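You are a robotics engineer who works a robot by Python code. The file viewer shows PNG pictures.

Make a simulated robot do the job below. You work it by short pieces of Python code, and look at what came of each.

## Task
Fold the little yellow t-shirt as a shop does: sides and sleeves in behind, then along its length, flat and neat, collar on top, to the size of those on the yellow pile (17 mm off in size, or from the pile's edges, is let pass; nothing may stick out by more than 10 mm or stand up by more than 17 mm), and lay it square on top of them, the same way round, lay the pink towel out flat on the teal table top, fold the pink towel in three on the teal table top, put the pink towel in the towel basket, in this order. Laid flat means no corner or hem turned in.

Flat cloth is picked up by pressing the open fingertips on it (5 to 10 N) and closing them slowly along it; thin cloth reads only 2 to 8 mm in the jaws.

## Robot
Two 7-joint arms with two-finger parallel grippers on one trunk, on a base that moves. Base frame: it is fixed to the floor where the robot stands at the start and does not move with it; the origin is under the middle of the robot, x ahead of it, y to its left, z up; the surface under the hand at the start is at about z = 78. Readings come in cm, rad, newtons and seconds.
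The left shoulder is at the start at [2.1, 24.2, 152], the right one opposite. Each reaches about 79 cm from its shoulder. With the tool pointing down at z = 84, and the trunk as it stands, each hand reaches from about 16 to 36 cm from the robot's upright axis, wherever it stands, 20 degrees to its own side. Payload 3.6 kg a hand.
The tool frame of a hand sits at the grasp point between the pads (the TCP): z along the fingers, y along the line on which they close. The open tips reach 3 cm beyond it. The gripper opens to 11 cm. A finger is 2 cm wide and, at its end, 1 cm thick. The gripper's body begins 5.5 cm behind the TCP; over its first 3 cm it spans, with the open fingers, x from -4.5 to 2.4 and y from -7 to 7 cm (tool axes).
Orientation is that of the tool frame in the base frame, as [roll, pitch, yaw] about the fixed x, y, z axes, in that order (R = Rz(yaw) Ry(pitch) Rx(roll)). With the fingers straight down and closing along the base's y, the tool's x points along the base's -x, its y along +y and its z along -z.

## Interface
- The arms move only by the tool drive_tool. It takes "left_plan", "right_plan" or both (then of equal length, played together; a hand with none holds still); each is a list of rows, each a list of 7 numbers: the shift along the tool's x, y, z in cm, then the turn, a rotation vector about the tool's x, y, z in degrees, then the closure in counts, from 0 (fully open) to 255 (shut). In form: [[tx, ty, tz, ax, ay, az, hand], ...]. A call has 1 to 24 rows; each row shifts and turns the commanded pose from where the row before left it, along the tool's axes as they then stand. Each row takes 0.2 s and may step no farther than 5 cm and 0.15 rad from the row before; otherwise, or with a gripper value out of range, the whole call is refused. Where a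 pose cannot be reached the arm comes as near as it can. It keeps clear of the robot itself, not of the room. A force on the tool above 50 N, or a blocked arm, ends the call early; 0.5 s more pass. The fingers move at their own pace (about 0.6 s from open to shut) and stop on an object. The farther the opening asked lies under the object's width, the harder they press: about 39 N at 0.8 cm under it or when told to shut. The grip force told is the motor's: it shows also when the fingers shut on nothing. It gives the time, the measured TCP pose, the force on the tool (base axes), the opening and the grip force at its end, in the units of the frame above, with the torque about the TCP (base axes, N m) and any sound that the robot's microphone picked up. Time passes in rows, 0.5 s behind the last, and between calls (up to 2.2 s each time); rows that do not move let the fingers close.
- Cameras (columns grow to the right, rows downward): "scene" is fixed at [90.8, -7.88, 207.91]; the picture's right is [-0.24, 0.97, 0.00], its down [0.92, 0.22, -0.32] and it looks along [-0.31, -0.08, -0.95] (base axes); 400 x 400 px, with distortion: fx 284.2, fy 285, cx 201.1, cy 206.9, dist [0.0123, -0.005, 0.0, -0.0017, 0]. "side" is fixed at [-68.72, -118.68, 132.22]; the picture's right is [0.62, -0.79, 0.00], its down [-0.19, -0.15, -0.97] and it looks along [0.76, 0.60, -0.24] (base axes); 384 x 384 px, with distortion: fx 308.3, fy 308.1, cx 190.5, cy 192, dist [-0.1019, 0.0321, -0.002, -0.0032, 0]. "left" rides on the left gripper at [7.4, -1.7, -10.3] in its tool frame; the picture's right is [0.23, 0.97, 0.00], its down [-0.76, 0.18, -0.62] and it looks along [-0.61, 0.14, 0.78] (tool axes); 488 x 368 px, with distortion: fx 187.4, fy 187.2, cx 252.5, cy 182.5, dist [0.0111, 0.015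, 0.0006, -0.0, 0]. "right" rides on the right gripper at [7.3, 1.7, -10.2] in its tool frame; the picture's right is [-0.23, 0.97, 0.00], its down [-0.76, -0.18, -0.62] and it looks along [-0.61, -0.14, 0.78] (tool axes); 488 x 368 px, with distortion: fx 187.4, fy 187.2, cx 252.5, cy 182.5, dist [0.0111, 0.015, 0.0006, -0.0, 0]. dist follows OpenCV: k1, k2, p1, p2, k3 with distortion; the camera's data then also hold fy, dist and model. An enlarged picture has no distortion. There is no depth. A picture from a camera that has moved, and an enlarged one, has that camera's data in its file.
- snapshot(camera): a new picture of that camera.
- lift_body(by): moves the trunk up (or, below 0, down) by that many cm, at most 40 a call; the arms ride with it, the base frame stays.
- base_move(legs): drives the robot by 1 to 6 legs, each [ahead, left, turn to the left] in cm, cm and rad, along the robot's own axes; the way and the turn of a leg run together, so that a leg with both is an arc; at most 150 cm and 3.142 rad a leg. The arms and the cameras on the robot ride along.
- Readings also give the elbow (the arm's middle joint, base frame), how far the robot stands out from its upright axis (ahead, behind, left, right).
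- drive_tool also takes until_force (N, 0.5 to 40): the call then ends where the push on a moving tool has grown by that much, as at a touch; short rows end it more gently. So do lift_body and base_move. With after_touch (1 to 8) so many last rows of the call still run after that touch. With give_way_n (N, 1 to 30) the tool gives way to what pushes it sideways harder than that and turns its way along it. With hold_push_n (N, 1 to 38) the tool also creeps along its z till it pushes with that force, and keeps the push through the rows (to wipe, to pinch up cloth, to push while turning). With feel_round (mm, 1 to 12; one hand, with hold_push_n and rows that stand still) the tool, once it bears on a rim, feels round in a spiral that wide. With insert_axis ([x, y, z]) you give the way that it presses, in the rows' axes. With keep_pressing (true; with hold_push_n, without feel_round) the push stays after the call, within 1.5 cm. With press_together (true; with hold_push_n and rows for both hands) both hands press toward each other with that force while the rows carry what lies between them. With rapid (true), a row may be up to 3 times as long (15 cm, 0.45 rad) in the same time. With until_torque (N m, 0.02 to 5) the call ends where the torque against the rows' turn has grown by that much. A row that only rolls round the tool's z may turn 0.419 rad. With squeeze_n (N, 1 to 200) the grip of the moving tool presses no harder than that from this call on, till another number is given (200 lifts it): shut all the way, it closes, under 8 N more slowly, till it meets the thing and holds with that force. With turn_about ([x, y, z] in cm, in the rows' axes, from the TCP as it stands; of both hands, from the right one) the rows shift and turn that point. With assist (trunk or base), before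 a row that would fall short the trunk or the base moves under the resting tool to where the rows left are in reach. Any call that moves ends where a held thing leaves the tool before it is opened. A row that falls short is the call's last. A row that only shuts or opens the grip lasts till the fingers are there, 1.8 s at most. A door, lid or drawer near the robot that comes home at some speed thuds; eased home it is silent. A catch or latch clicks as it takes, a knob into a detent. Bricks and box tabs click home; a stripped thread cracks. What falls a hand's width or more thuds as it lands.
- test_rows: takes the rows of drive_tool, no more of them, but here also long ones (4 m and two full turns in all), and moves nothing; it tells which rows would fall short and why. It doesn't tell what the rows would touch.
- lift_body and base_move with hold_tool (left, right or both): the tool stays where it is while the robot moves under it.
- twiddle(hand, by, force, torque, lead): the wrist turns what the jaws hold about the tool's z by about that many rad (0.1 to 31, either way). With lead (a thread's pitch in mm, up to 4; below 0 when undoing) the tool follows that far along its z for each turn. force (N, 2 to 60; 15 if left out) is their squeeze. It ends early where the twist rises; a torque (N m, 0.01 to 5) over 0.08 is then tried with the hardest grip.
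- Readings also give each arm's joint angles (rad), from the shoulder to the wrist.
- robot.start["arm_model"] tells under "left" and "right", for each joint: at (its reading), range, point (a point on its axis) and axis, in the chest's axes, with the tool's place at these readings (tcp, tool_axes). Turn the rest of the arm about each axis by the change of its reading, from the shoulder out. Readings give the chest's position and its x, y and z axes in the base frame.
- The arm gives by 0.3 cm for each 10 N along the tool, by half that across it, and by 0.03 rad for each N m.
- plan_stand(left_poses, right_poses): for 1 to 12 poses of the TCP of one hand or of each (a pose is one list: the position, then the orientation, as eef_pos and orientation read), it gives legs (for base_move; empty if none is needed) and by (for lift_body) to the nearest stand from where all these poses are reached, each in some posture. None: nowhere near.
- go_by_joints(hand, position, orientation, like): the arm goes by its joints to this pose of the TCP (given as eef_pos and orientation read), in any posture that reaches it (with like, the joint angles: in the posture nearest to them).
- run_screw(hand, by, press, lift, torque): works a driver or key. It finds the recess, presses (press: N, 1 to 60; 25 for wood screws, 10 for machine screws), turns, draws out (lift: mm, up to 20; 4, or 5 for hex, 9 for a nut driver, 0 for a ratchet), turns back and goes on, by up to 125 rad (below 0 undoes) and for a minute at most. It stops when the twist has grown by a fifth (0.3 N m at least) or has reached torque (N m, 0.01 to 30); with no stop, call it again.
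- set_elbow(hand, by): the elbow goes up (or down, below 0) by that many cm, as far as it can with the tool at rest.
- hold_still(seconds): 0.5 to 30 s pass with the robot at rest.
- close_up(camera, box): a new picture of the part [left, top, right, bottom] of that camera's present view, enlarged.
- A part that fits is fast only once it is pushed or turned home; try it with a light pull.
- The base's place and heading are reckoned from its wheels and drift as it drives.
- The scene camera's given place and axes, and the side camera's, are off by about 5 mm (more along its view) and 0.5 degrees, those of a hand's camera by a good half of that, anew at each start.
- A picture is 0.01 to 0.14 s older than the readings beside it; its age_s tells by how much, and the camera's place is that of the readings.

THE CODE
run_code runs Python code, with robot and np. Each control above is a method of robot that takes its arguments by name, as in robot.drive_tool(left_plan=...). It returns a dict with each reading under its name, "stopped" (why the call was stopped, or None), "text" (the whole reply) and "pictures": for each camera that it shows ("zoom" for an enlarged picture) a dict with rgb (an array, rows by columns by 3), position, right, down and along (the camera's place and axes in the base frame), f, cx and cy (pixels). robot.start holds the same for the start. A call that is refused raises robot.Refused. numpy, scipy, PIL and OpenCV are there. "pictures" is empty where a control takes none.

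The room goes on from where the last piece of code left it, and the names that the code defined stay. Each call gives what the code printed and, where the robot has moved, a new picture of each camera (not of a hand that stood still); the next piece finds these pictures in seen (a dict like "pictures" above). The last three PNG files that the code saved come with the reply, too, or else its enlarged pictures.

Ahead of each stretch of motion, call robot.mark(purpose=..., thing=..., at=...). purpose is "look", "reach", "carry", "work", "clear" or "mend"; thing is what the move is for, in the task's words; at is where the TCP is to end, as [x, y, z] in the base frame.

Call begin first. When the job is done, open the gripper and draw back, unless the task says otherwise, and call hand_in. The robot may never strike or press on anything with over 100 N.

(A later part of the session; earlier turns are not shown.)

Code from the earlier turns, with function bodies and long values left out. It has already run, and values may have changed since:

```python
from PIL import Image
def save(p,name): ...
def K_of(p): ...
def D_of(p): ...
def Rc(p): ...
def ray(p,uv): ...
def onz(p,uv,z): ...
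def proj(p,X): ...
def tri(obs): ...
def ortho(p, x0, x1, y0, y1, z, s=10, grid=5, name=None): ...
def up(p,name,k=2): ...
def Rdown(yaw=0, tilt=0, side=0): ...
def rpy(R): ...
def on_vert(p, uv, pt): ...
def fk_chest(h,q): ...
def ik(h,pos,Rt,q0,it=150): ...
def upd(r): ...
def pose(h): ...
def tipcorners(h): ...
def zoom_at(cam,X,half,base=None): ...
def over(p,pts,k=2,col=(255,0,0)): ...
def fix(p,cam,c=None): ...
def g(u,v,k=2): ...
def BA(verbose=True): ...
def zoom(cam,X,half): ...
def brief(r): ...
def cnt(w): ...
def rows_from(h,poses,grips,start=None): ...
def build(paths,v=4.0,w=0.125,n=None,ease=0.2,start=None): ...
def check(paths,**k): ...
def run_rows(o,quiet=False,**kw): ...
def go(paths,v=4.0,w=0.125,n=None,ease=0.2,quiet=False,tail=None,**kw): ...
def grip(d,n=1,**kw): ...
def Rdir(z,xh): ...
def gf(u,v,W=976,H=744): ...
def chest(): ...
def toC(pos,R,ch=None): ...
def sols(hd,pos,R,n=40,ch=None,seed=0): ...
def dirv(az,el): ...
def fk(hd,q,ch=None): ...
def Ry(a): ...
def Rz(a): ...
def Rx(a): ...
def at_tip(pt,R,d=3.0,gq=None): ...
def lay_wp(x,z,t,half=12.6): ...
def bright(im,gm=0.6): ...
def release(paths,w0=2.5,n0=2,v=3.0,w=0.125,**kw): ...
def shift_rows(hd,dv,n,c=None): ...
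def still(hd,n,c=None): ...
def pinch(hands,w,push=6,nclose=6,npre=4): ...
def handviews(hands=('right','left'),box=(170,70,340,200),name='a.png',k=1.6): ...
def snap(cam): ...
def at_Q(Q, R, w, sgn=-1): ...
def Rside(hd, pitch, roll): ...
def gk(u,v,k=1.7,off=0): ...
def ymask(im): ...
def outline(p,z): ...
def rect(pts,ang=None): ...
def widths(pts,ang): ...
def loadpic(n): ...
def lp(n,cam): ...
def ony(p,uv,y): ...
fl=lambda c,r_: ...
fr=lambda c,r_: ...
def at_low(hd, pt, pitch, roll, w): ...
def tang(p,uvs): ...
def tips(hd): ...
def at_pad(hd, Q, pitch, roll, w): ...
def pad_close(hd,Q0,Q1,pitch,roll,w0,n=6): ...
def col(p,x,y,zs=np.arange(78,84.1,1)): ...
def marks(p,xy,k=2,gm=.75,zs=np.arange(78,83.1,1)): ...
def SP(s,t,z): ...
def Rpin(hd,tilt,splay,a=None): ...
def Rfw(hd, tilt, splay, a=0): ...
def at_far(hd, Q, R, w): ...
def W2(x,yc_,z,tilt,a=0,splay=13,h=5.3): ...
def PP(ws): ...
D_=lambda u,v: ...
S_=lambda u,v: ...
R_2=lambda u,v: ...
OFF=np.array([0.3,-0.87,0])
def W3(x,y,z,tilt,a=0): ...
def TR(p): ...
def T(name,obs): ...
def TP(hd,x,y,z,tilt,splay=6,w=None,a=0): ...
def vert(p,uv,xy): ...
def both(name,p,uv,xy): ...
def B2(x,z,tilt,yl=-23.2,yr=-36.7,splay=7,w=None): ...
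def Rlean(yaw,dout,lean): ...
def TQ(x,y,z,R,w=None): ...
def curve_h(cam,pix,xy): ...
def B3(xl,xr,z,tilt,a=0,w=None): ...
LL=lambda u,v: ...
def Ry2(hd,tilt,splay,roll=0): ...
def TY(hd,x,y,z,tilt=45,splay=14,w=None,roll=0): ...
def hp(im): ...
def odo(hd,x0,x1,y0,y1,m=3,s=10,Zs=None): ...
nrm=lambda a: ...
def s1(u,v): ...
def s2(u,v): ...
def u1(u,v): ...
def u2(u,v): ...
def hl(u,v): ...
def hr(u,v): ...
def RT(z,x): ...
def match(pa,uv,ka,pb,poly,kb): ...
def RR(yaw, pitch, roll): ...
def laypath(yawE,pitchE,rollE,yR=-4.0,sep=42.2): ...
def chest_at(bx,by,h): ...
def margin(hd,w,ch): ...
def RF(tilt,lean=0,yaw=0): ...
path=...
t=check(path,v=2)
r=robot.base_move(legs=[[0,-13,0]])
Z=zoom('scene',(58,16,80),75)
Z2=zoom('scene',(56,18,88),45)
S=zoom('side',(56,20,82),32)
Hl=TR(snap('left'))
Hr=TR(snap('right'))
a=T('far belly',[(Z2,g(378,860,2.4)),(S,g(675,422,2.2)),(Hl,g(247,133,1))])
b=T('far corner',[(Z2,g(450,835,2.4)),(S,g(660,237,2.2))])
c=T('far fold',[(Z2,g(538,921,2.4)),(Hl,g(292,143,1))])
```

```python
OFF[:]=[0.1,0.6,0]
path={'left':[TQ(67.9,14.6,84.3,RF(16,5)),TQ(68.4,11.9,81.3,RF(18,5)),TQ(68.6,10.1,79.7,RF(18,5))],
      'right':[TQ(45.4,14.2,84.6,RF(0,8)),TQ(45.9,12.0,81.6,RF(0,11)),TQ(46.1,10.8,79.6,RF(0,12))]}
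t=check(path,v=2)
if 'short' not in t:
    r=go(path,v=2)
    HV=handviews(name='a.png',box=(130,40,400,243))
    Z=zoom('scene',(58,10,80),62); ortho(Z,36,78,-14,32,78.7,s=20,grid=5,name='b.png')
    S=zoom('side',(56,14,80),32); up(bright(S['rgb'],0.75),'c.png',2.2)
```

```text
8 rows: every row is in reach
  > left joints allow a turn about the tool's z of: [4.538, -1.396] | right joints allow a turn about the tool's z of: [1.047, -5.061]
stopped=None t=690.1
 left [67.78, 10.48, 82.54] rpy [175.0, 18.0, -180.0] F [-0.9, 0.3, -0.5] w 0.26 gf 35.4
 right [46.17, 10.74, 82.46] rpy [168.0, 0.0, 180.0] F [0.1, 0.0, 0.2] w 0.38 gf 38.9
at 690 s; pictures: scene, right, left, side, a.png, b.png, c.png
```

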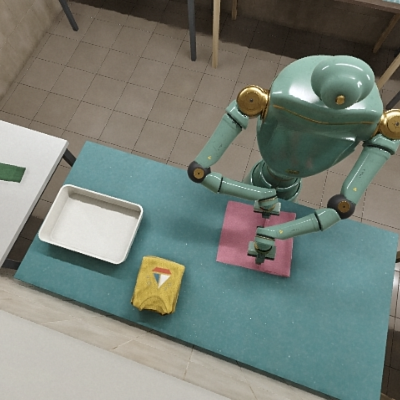

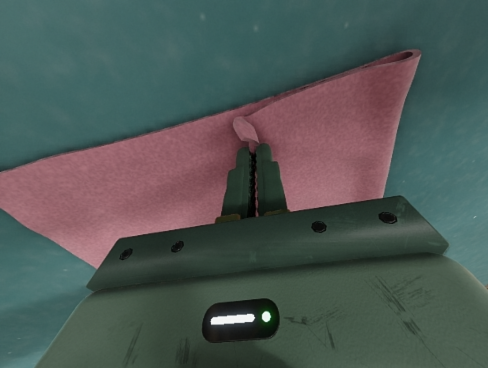

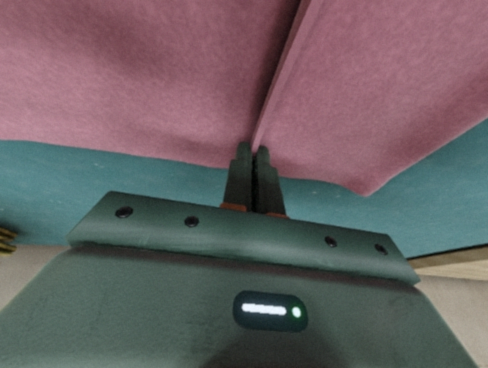

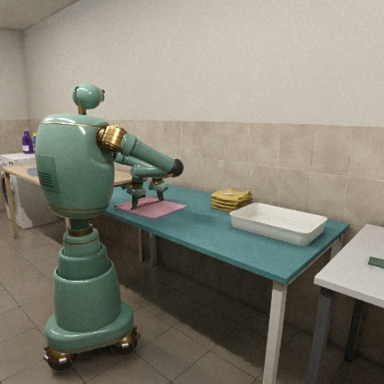

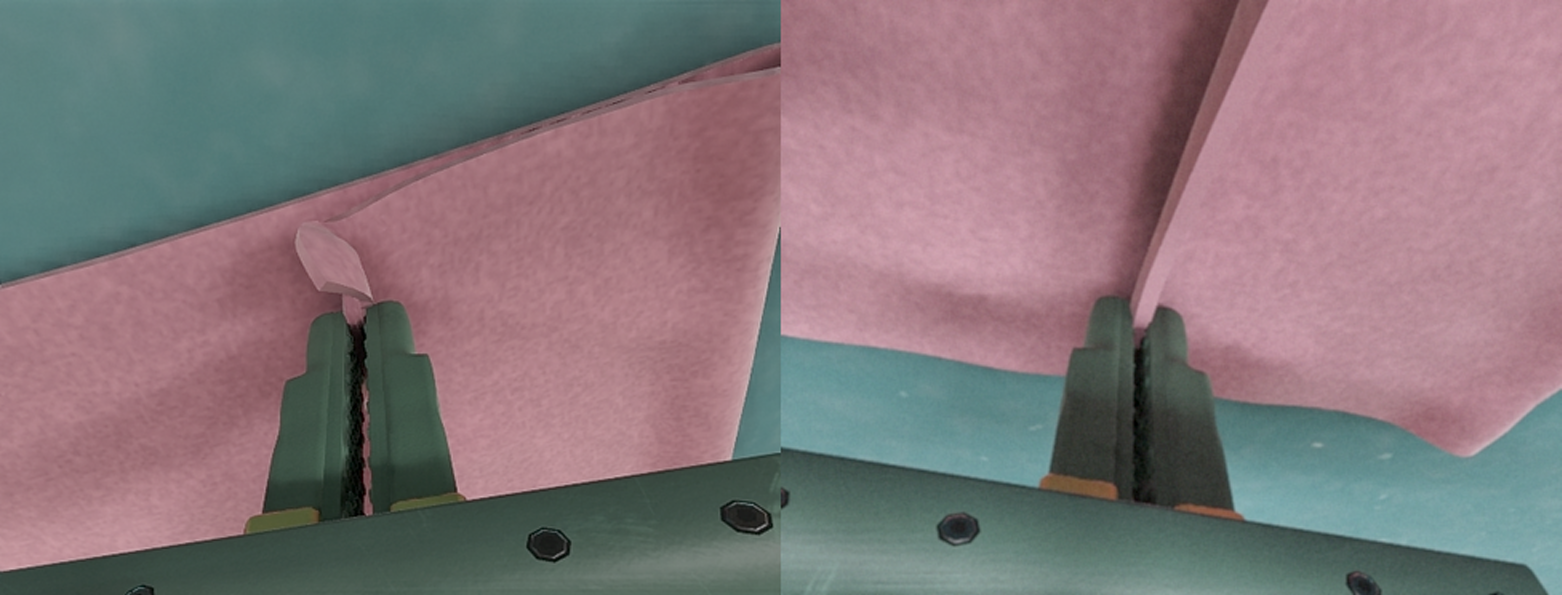

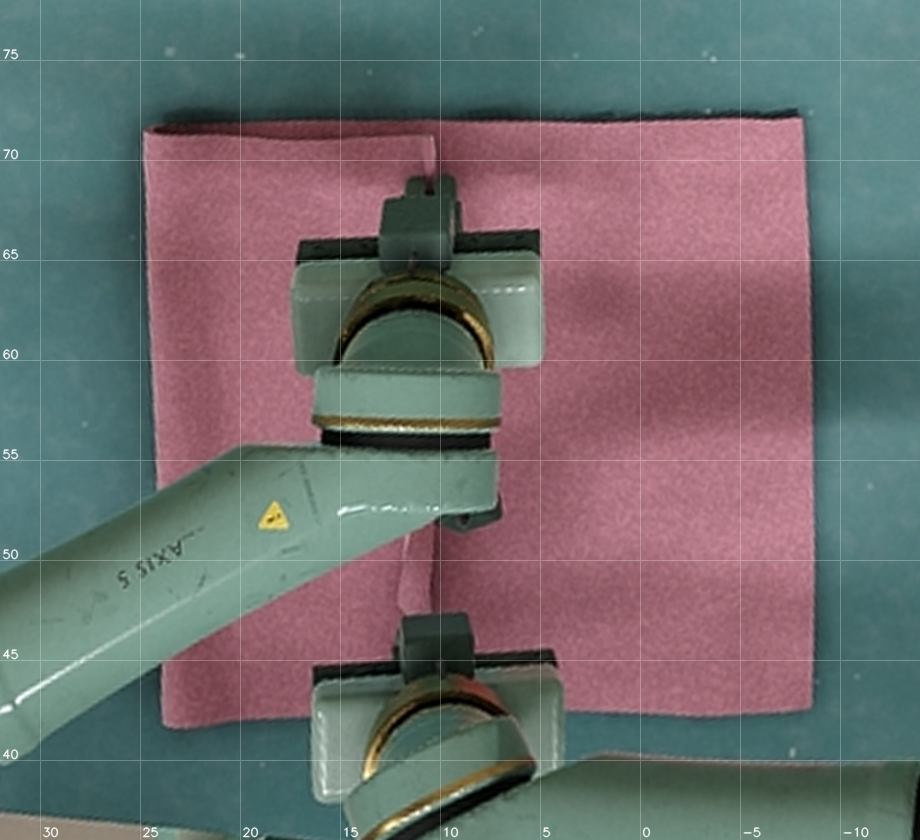

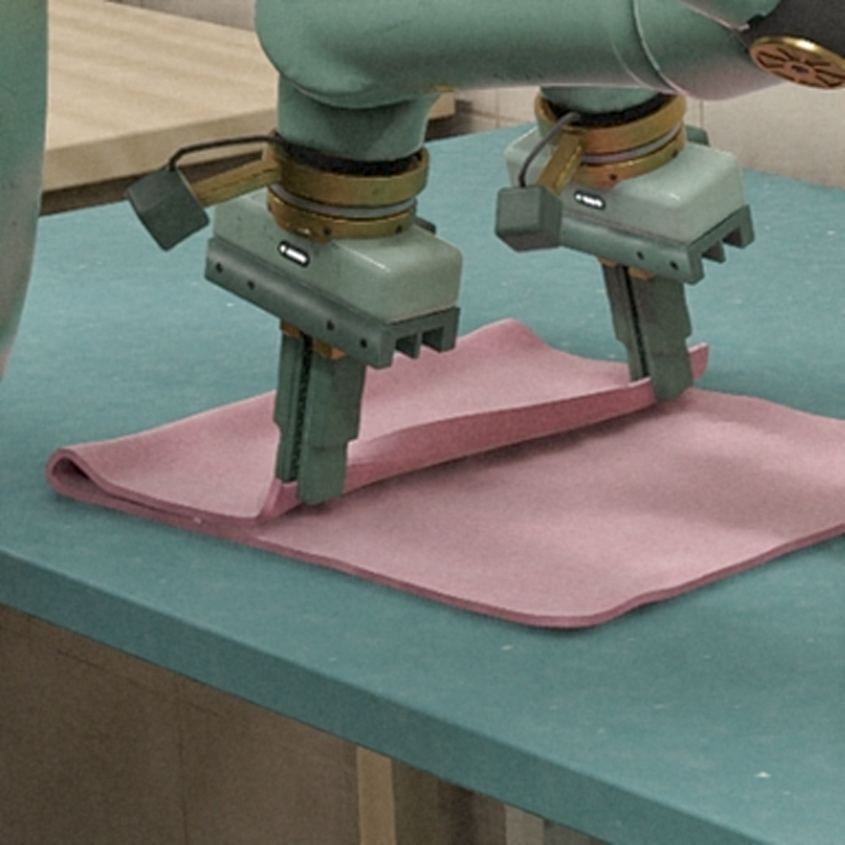

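```python
path={'left':[TQ(68.7,11.2,79.5,RF(18,7))],'right':[TQ(45.9,12.1,79.4,RF(0,14))]}
t=check(path,n=3)
if 'short' not in t:
    r=go(path,n=3)
    Z=zoom('scene',(58,10,80),62); ortho(Z,36,78,-14,32,78.7,s=20,grid=5,name='b.png')
    S=zoom('side',(56,14,80),32); up(bright(S['rgb'],0.75),'c.png',2.2)
```

```text
3 rows: every row is in reach
  > left joints allow a turn about the tool's z of: [4.538, -1.396] | right joints allow a turn about the tool's z of: [1.047, -5.411]
stopped=None t=691.6
 left [67.85, 11.38, 82.32] rpy [173.0, 18.0, 180.0] F [-1.6, -0.3, -0.3] w 0.26 gf 35.9
 right [46.06, 12.01, 82.42] rpy [166.0, 0.0, -180.0] F [1.2, -0.2, 0.1] w 0.38 gf 39.0
at 692 s; pictures: scene, right, left, side, b.png, c.png
```

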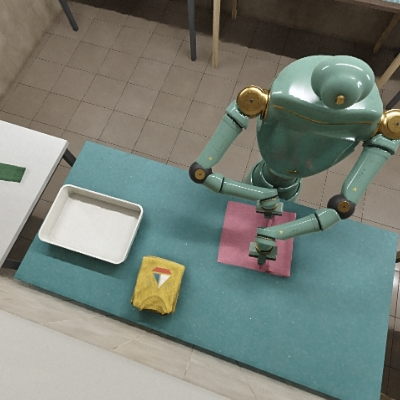

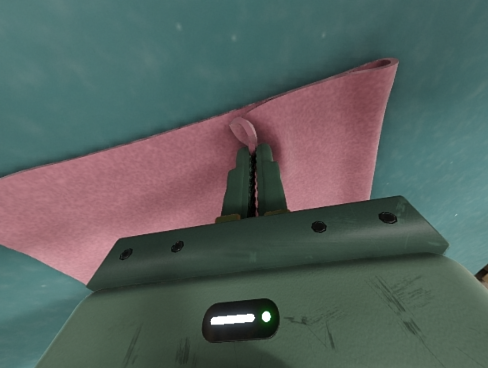

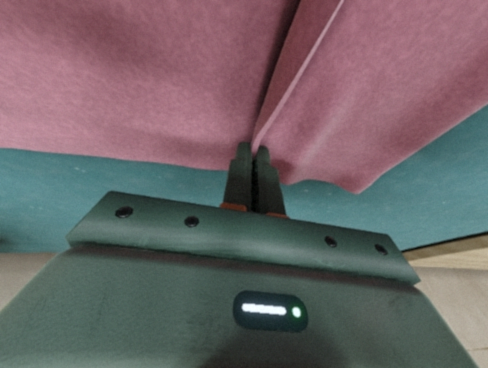

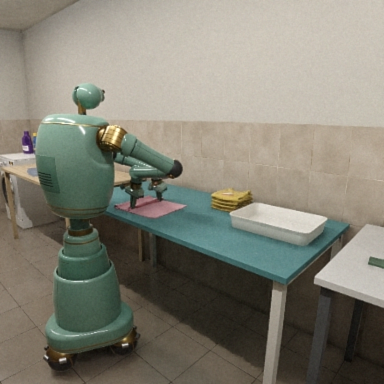

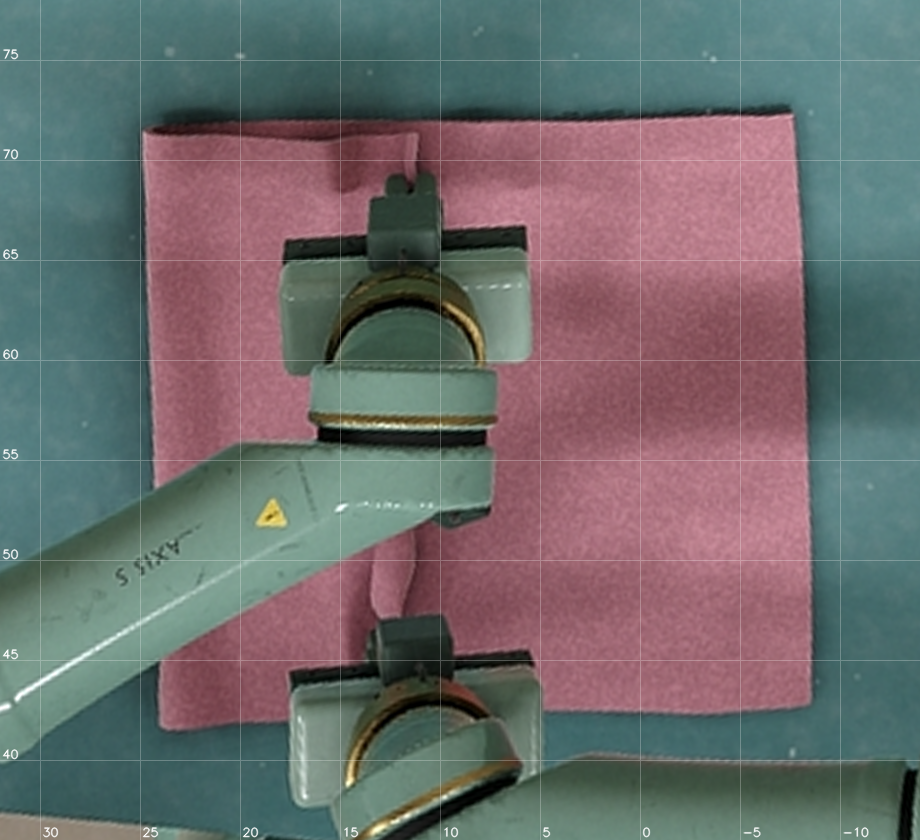

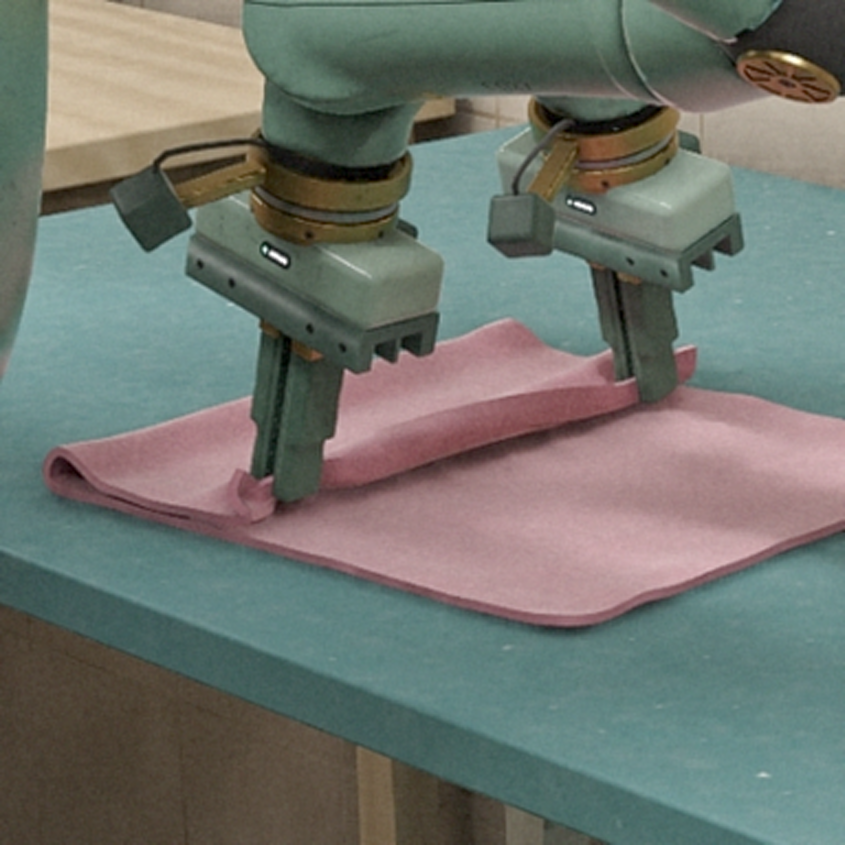

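```python
path={'left':[TQ(68.6,10.2,80.0,RF(18,6))],'right':[TQ(46.1,11.1,79.9,RF(0,14))]}
r=go(path,n=3,quiet=True)
robot.mark(purpose='clear',thing='pink towel',at=[68,6,90])
path={'left':[TQ(68.6,9.2,82.3,RF(19,6),2.6),TQ(68.6,7,86.5,RF(22,3),4)],'right':[TQ(46.1,10.0,82.3,RF(0,12),2.6),TQ(46,7,86.5,RF(0,6),4)]}
r=release(path,w0=2.6,n0=2,v=2)
Z=zoom('scene',(58,10,80),62); ortho(Z,36,78,-14,32,78.7,s=20,grid=5,name='b.png')
S=zoom('side',(56,14,80),32); up(bright(S['rgb'],0.75),'c.png',2.2)
HV=handviews(name='a.png',box=(100,20,430,268))
```

```text
> left joints allow a turn about the tool's z of: [4.538, -1.396] | right joints allow a turn about the tool's z of: [1.047, -5.411]
  > left joints allow a turn about the tool's z of: [4.712, -1.222] | right joints allow a turn about the tool's z of: [0.873, -5.061]
stopped=None t=694.8
 left [67.48, 7.48, 89.27] rpy [177.0, 22.0, 180.0] F [0.4, -0.1, -0.4] w 4.06 gf 0.0
 right [46.07, 7.22, 89.5] rpy [174.0, 0.0, 180.0] F [-0.6, 0.0, 0.0] w 3.98 gf 0.0
at 695 s; pictures: scene, right, left, side, b.png, c.png, a.png
```

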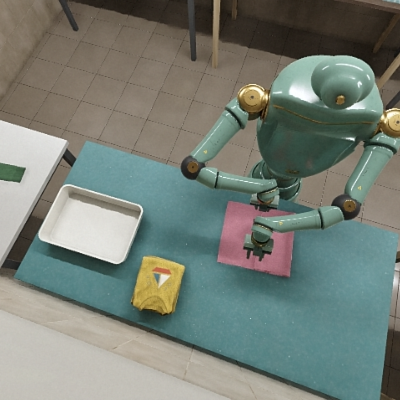

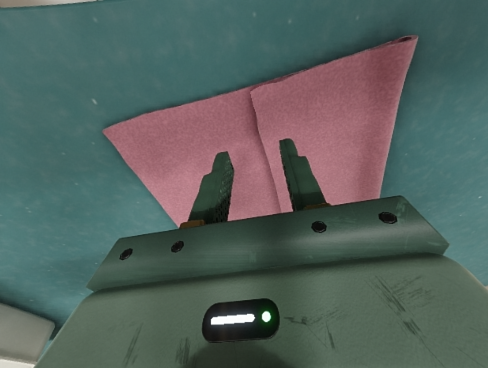

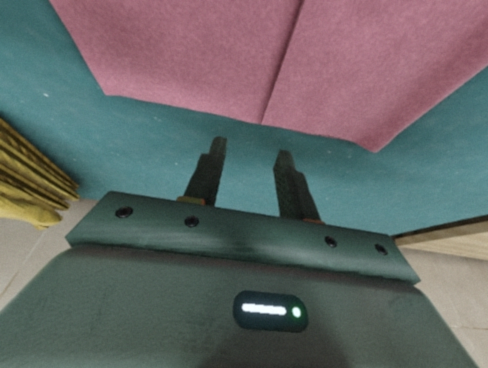

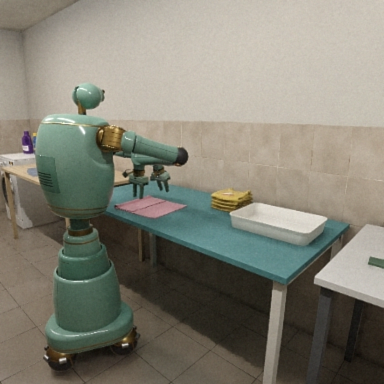

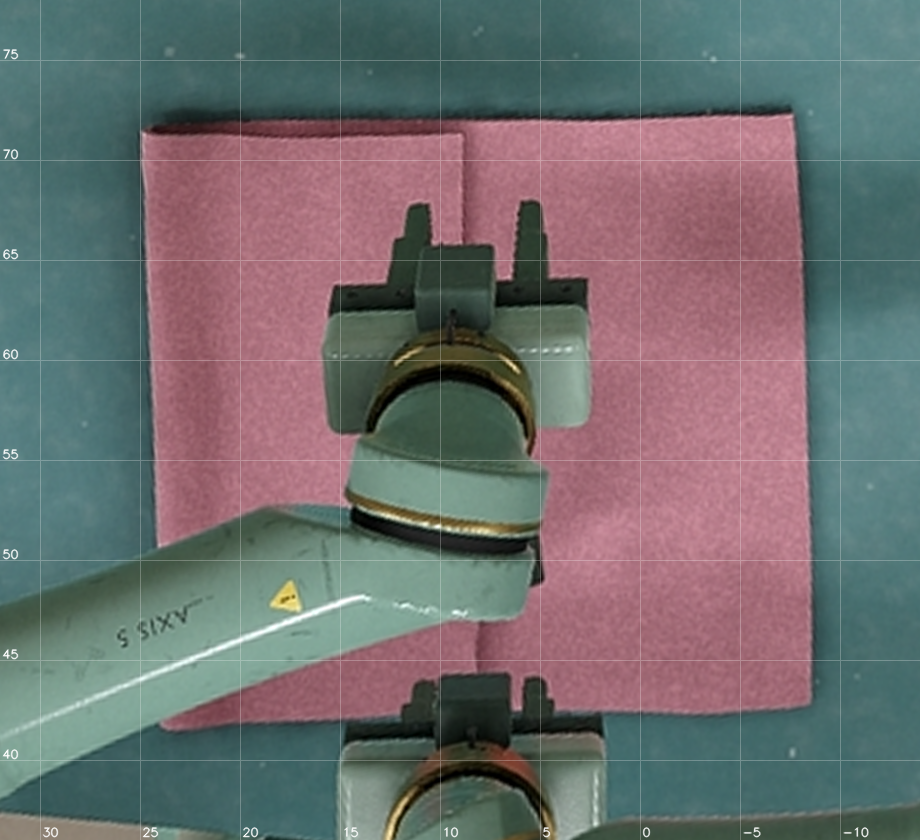

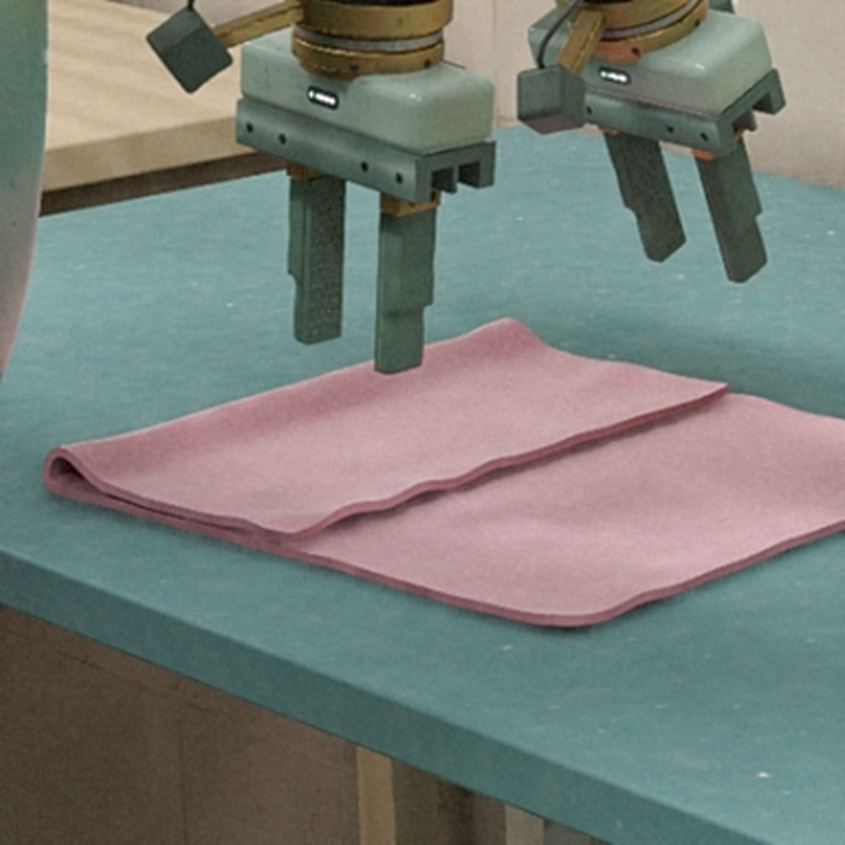

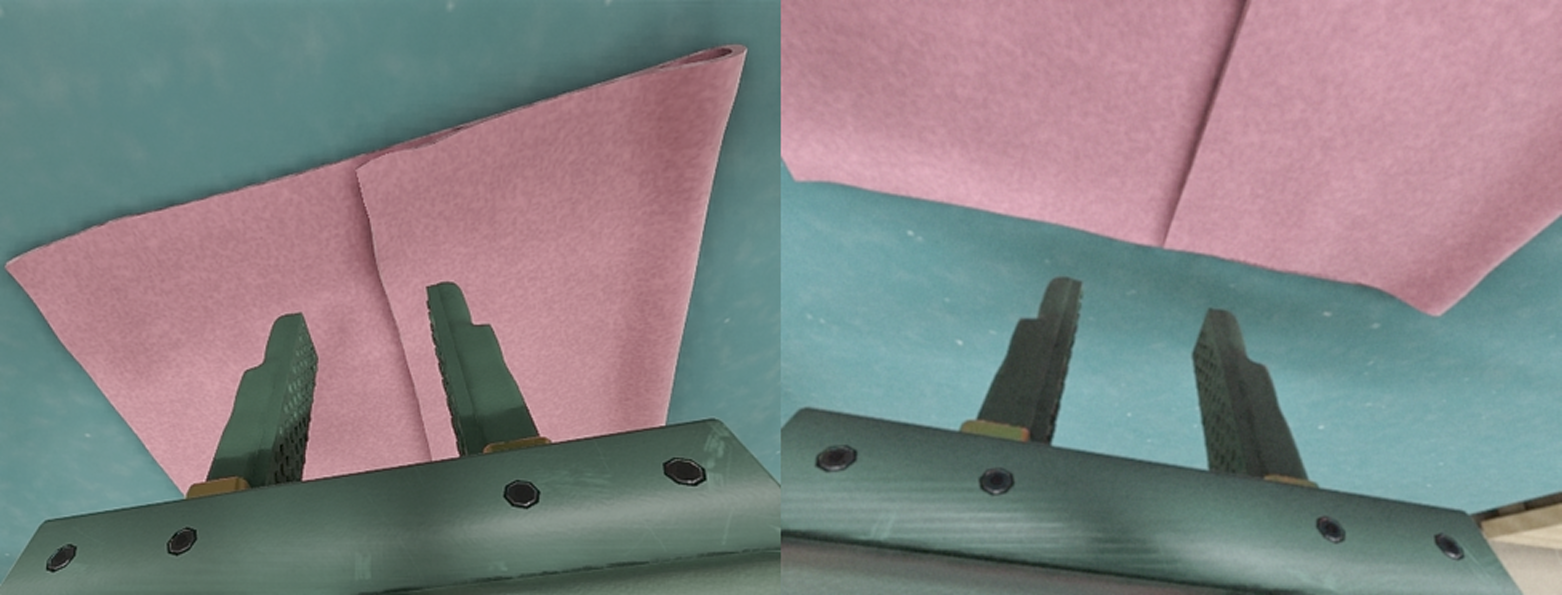

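```python
robot.mark(purpose='reach',thing='pink towel',at=[68.5,-7,81.7])
r=robot.base_move(legs=[[2,-16.5,0]]); brief(r); print(r['robot x, y, heading'])
RLp=Rz(2)@RF(14,6); RRp=Rz(2)@RF(0,6)
path={'left':[TQ(68.7,-7.1,81.0,RLp,4)],'right':[TQ(46.2,-7.85,81.0,RRp,4)]}
t=check({'left':path['left']+[TQ(68.7,-7.1,78.0,RLp,4)],'right':path['right']+[TQ(46.2,-7.85,78.0,RRp,4)]},v=2.5)
if 'short' not in t:
    r=go(path,v=2.5)
    HV=handviews(name='a.png')
    Z=zoom('scene',(57,-6,80),50); Image.fromarray(bright(over(Z,np.vstack([tips('left'),tips('right')])-OFF,2.2),0.8)).save('b.png')
```

```text
stopped=None t=696.7
 left [69.71, -9.95, 89.26] rpy [177.0, 22.0, -180.0] F [0.4, -0.4, -0.7] w 4.06 gf 0.0
 right [48.29, -10.26, 89.46] rpy [174.0, 0.0, -180.0] F [-0.7, 0.0, 0.0] w 3.98 gf 0.1
[15.74, -1.12, 0.011]
5 rows: every row is in reach
  > left joints allow a turn about the tool's z of: [4.712, -1.222] | right joints allow a turn about the tool's z of: [0.873, -5.236]
stopped=None t=698.4
 left [68.16, -6.75, 83.87] rpy [174.0, 14.0, -178.0] F [0.3, -0.3, -0.2] w 4.06 gf 0.1
 right [46.33, -7.54, 84.01] rpy [174.0, -0.0, -178.0] F [-0.6, -0.2, 0.2] w 3.98 gf 0.0
at 698 s; pictures: scene, right, left, side, a.png, b.png
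```

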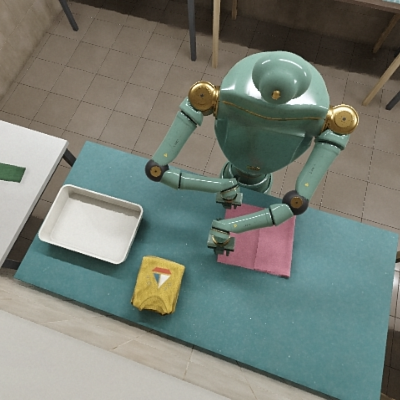

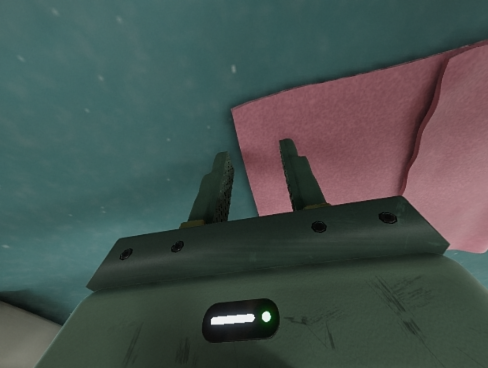

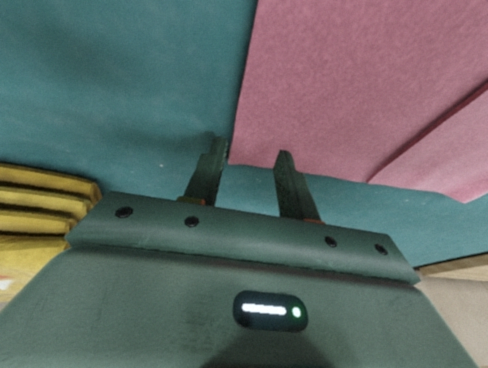

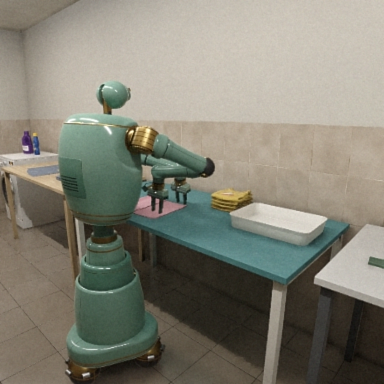

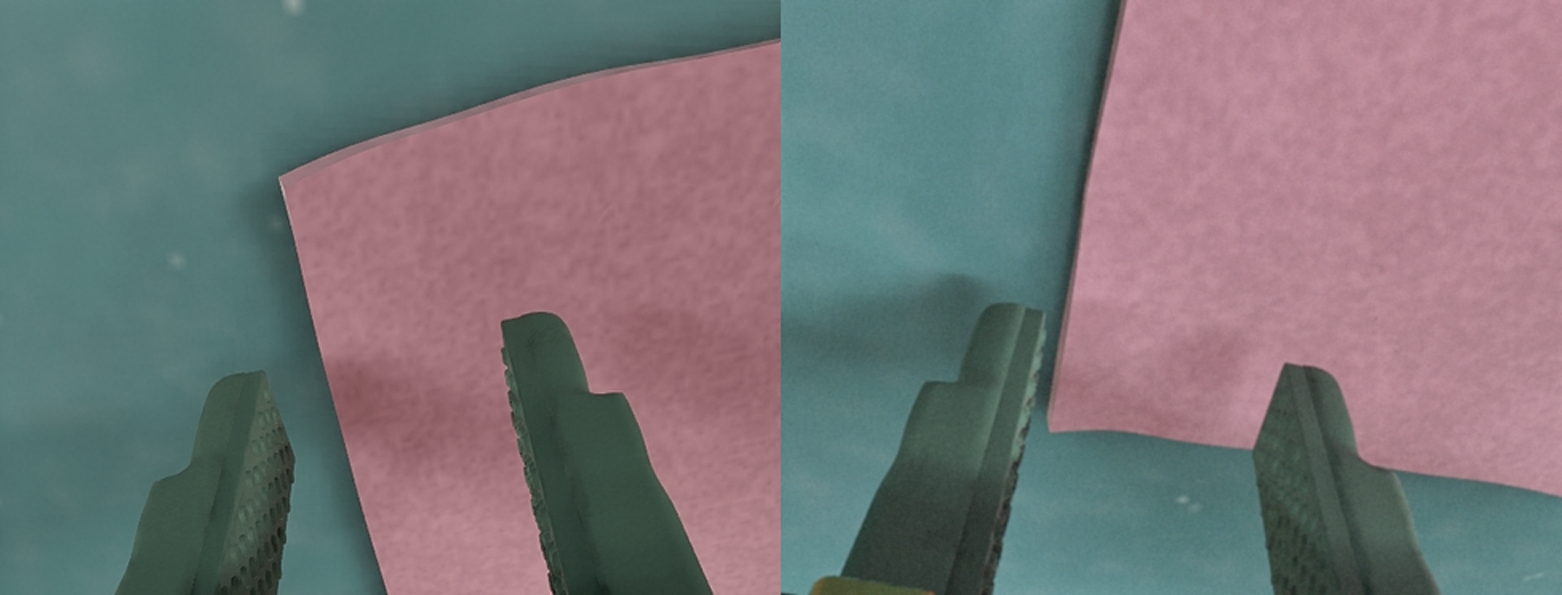

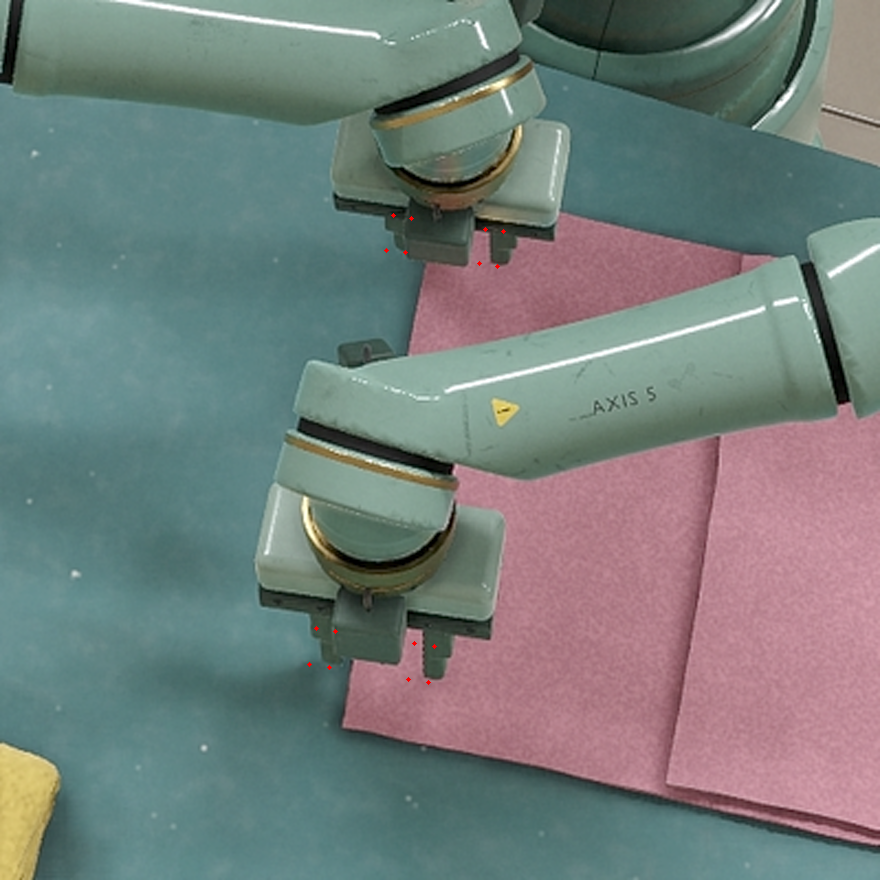

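```python
print(onz(HV['right'],g(281,177,1.6),78.45)-np.array([42.75,-8.5,78.45]), onz(HV['left'],g(1050-780.8,430,1.6),78.45)-onz(Z,g(343,727,2.2),78.45), onz(Z,g(343,727,2.2),78.45))
```

```text
[-0.01063579  0.16421563  0.        ] [ 2.32720507e-01 -6.50610065e-02 -1.42108547e-14] [72.27650201 -7.62416281 78.45      ]
at 698 s; pictures: none, as the robot has not moved
```

```python
OFF[:]=[0.2,0.0,0]
path={'left':[TQ(68.7,-6.95,78.95,RLp,4)],'right':[TQ(46.2,-7.6,78.75,RRp,4)]}
r=go(path,n=3,quiet=True)
r=pinch(['left','right'],4,push=5,npre=3)
HV=handviews(name='a.png')
Z=zoom('scene',(58,8,80),62); ortho(Z,36,78,-14,32,78.7,s=20,grid=5,name='b.png')
```

```text
> left joints allow a turn about the tool's z of: [4.538, -1.222] | right joints allow a turn about the tool's z of: [0.873, -5.411]
  > left joints allow a turn about the tool's z of: [4.538, -1.396] | right joints allow a turn about the tool's z of: [0.873, -5.411]
stopped=None t=708.5
 left [68.25, -7.39, 81.72] rpy [174.0, 14.0, -178.0] F [0.5, -1.3, 4.7] w 0.83 gf 7.1
 right [46.42, -7.84, 81.4] rpy [174.0, 0.0, -178.0] F [-0.8, -0.8, 6.5] w 0.66 gf 5.3
at 708 s; pictures: scene, right, left, side, a.png, b.png
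```

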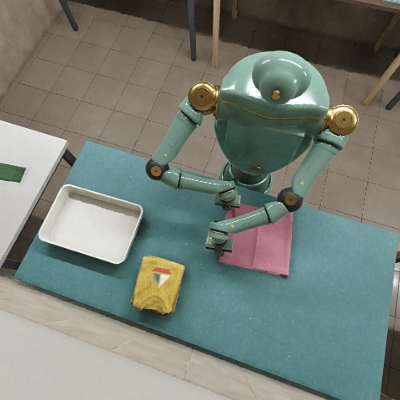

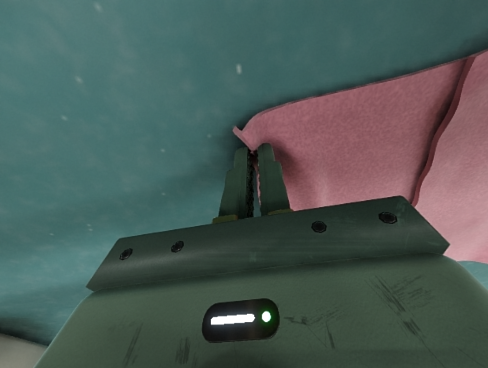

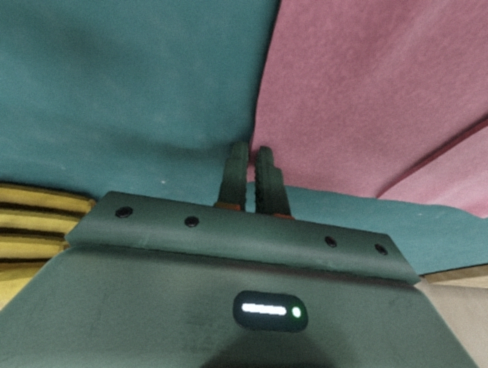

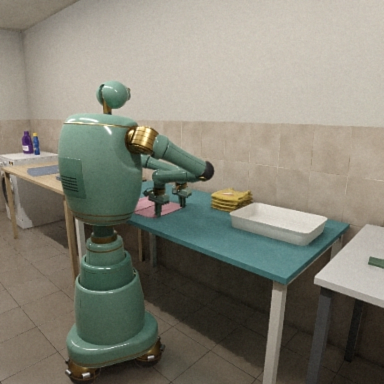

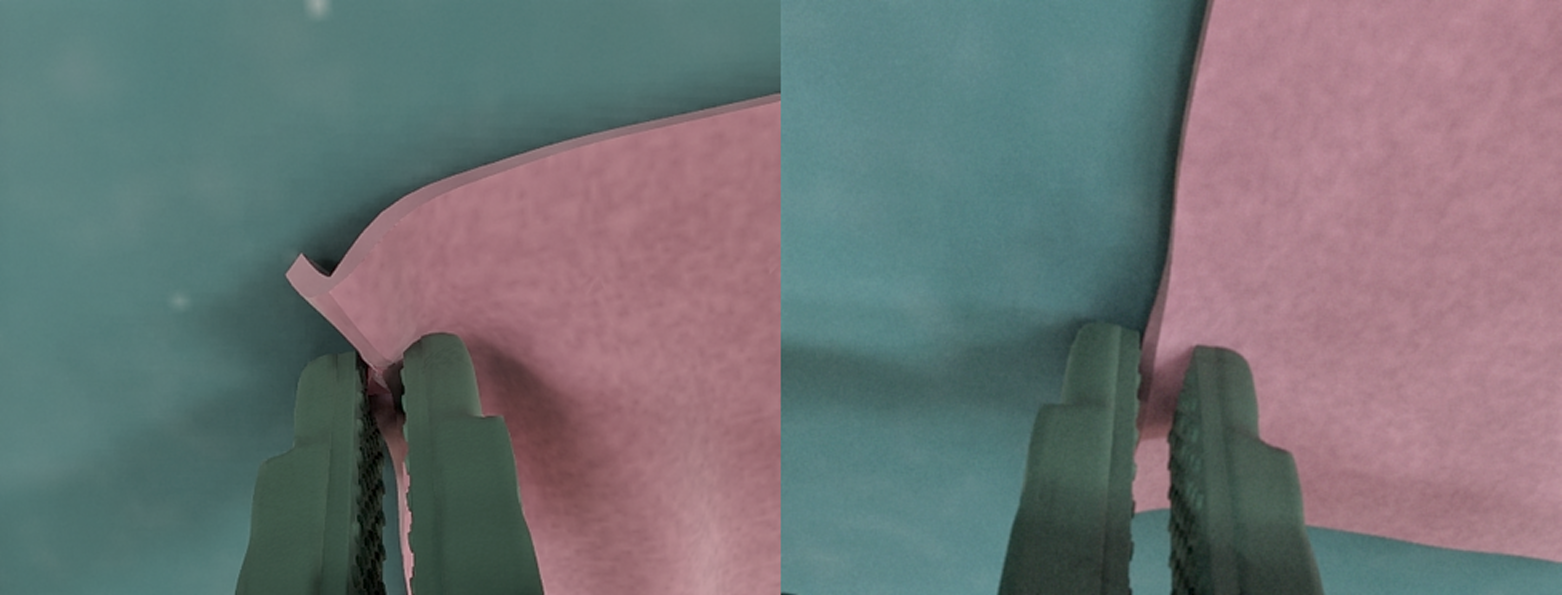

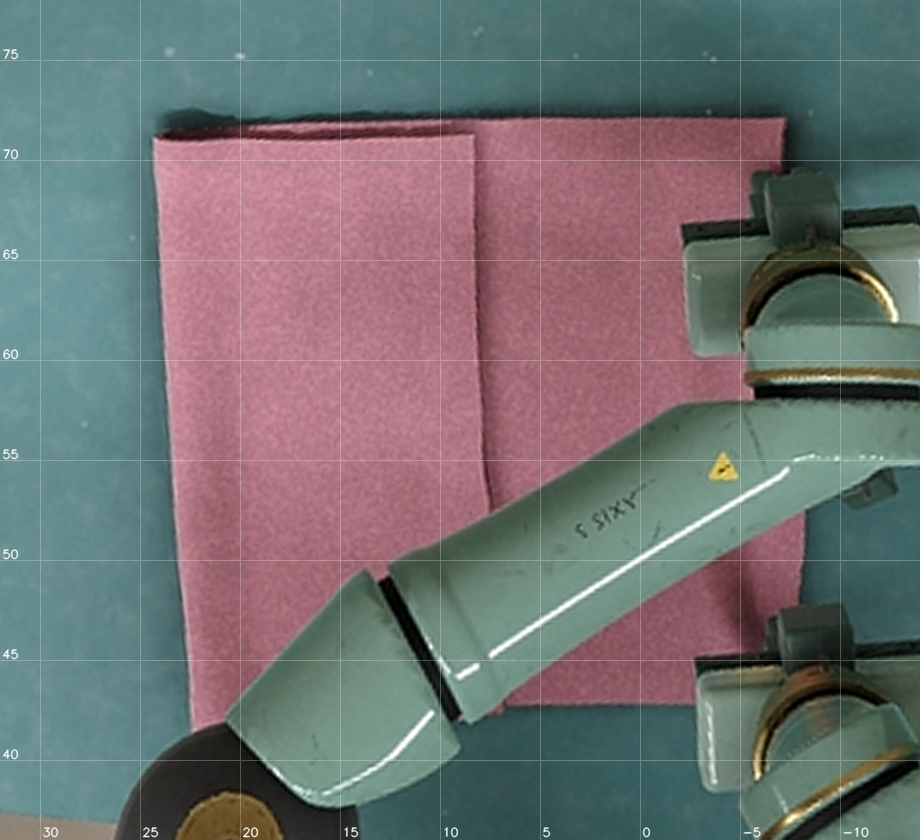

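```python
robot.mark(purpose='work',thing='pink towel',at=[68,21,83])
path={'left':[TQ(68.7,-6.9,79.4,RLp),TQ(68.7,-6.2,81.3,Rz(2)@RF(14,4))],'right':[TQ(46.2,-7.5,79.3,RRp),TQ(46.2,-6.9,81.3,Rz(2)@RF(0,4))]}
r=go(path,n=5)
HV=handviews(name='a.png')
S=zoom('side',(56,-4,80),26); up(bright(S['rgb'],0.75),'c.png',2.2)
```

```text
> left joints allow a turn about the tool's z of: [4.712, -1.222] | right joints allow a turn about the tool's z of: [0.698, -5.236]
stopped=None t=709.9
 left [68.23, -6.35, 83.96] rpy [176.0, 14.0, -178.0] F [-0.1, -0.1, -0.7] w 0.27 gf 30.7
 right [46.4, -7.14, 84.13] rpy [176.0, 0.0, -178.0] F [0.0, -0.1, -0.1] w 0.29 gf 39.1
at 710 s; pictures: scene, right, left, side, a.png, c.png
```

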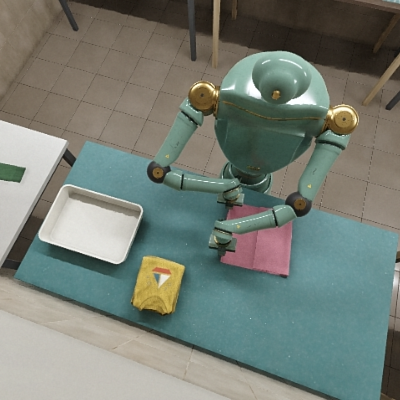

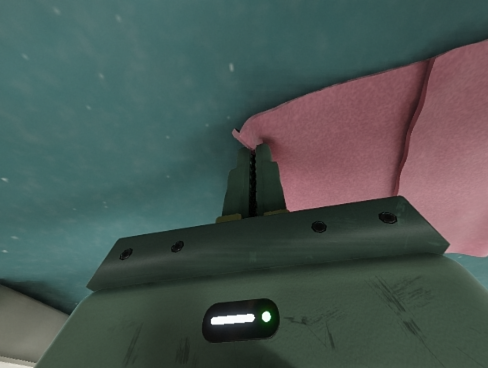

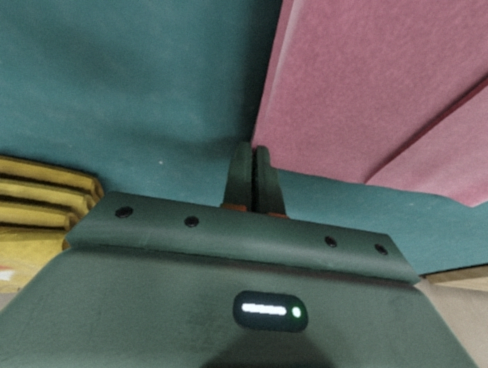

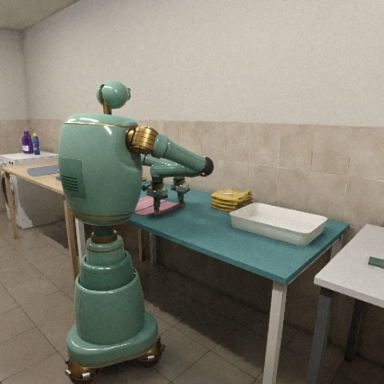

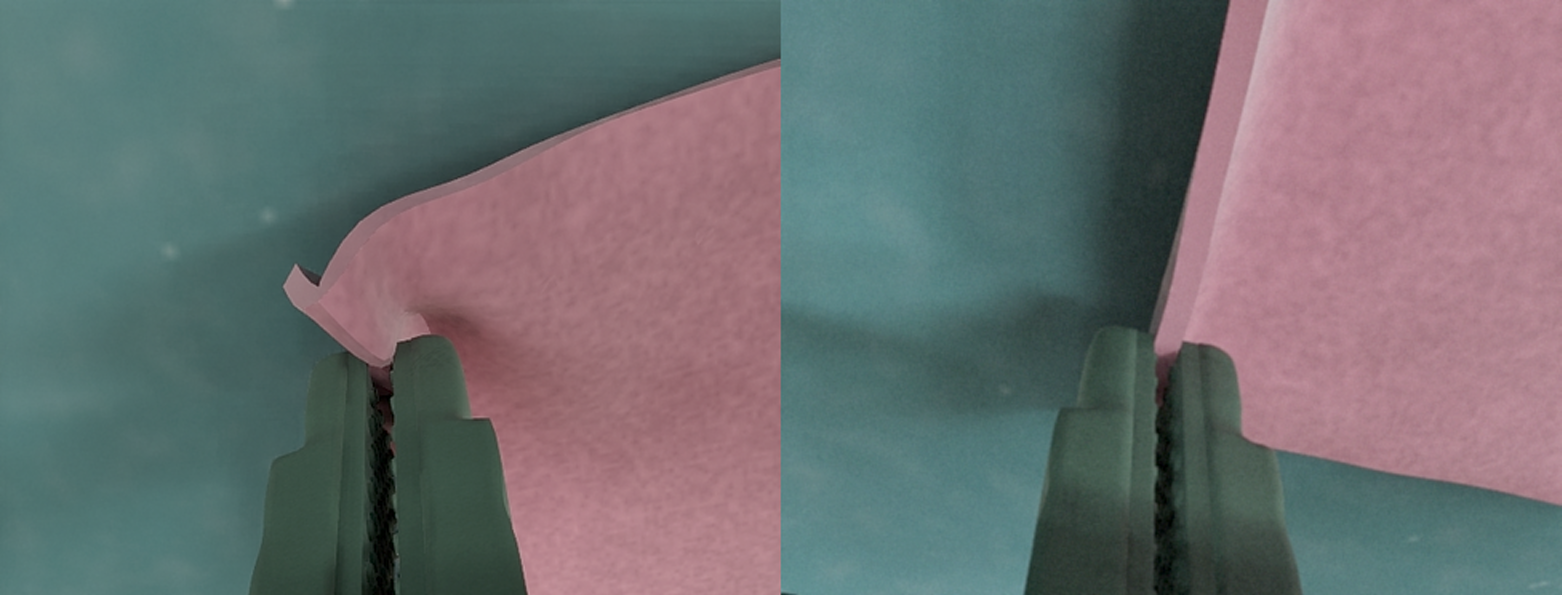

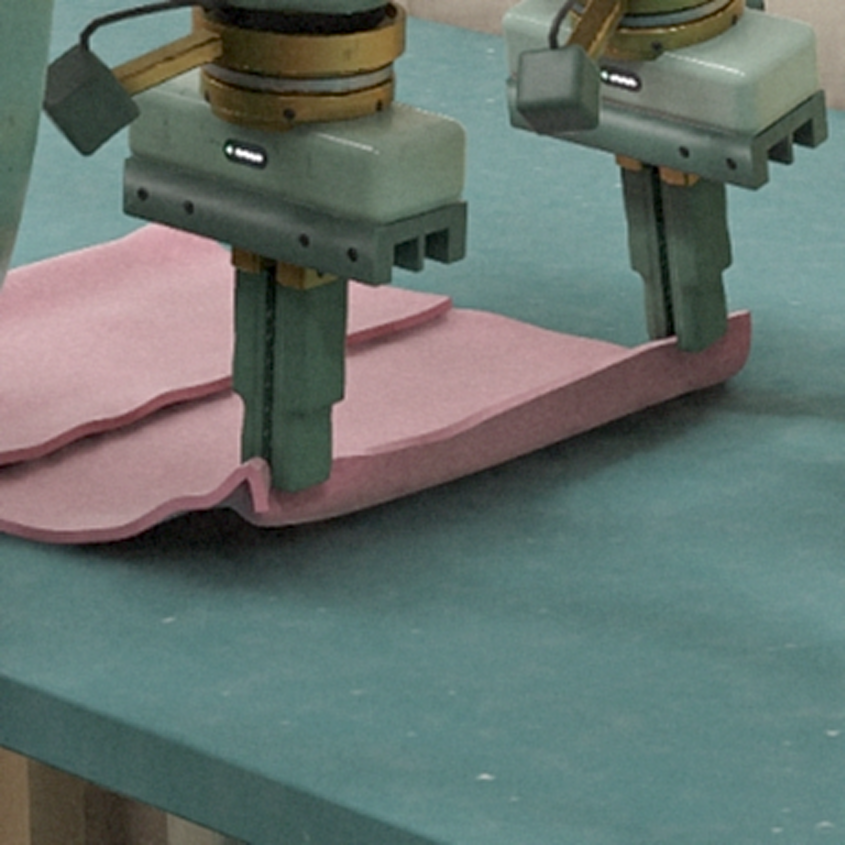

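```python
path={'left':[TQ(68.6,-3,85.3,Rz(2)@RF(14,0)),TQ(68.5,1.3,87.2,Rz(3)@RF(13,-4))],'right':[TQ(46.1,-3.9,85.3,Rz(2)@RF(0,0)),TQ(46.1,0.1,87.2,Rz(3)@RF(0,-4))]}
t=check(path,v=2)
if 'short' not in t:
    r=go(path,v=2)
    if min(r['left_width'],r['right_width'])>0.15:
        r=robot.base_move(legs=[[0,10.5,0]]); brief(r); print(r['robot x, y, heading'])
    Z=zoom('scene',(58,10,80),62); ortho(Z,36,78,-14,32,78.7,s=20,grid=5,name='b.png')
    Z2=zoom('scene',(56,12,88),45); Image.fromarray(bright(over(Z2,np.vstack([tips('left'),tips('right')])-OFF,2.4),0.8)).save('a.png')
    S=zoom('side',(56,12,82),32); up(bright(S['rgb'],0.75),'c.png',2.2)
```

```text
7 rows: every row is in reach
  > left joints allow a turn about the tool's z of: [4.712, -1.222] | right joints allow a turn about the tool's z of: [0.698, -5.76]
stopped=None t=711.8
 left [67.97, 1.45, 90.1] rpy [-176.0, 13.0, -177.0] F [0.2, -0.5, -0.8] w 0.27 gf 30.5
 right [46.33, 0.3, 90.16] rpy [-176.0, -0.0, -177.0] F [-0.3, -0.2, 0.0] w 0.29 gf 38.6
stopped=None t=713.3
 left [67.9, 12.61, 90.11] rpy [-176.0, 13.0, -177.0] F [0.0, 0.2, -0.7] w 0.27 gf 30.3
 right [46.25, 11.33, 90.17] rpy [-176.0, -0.0, -177.0] F [-0.4, 0.1, -0.3] w 0.29 gf 38.8
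[15.68, 9.88, 0.011]
at 714 s; pictures: scene, right, left, side, b.png, a.png, c.png
```

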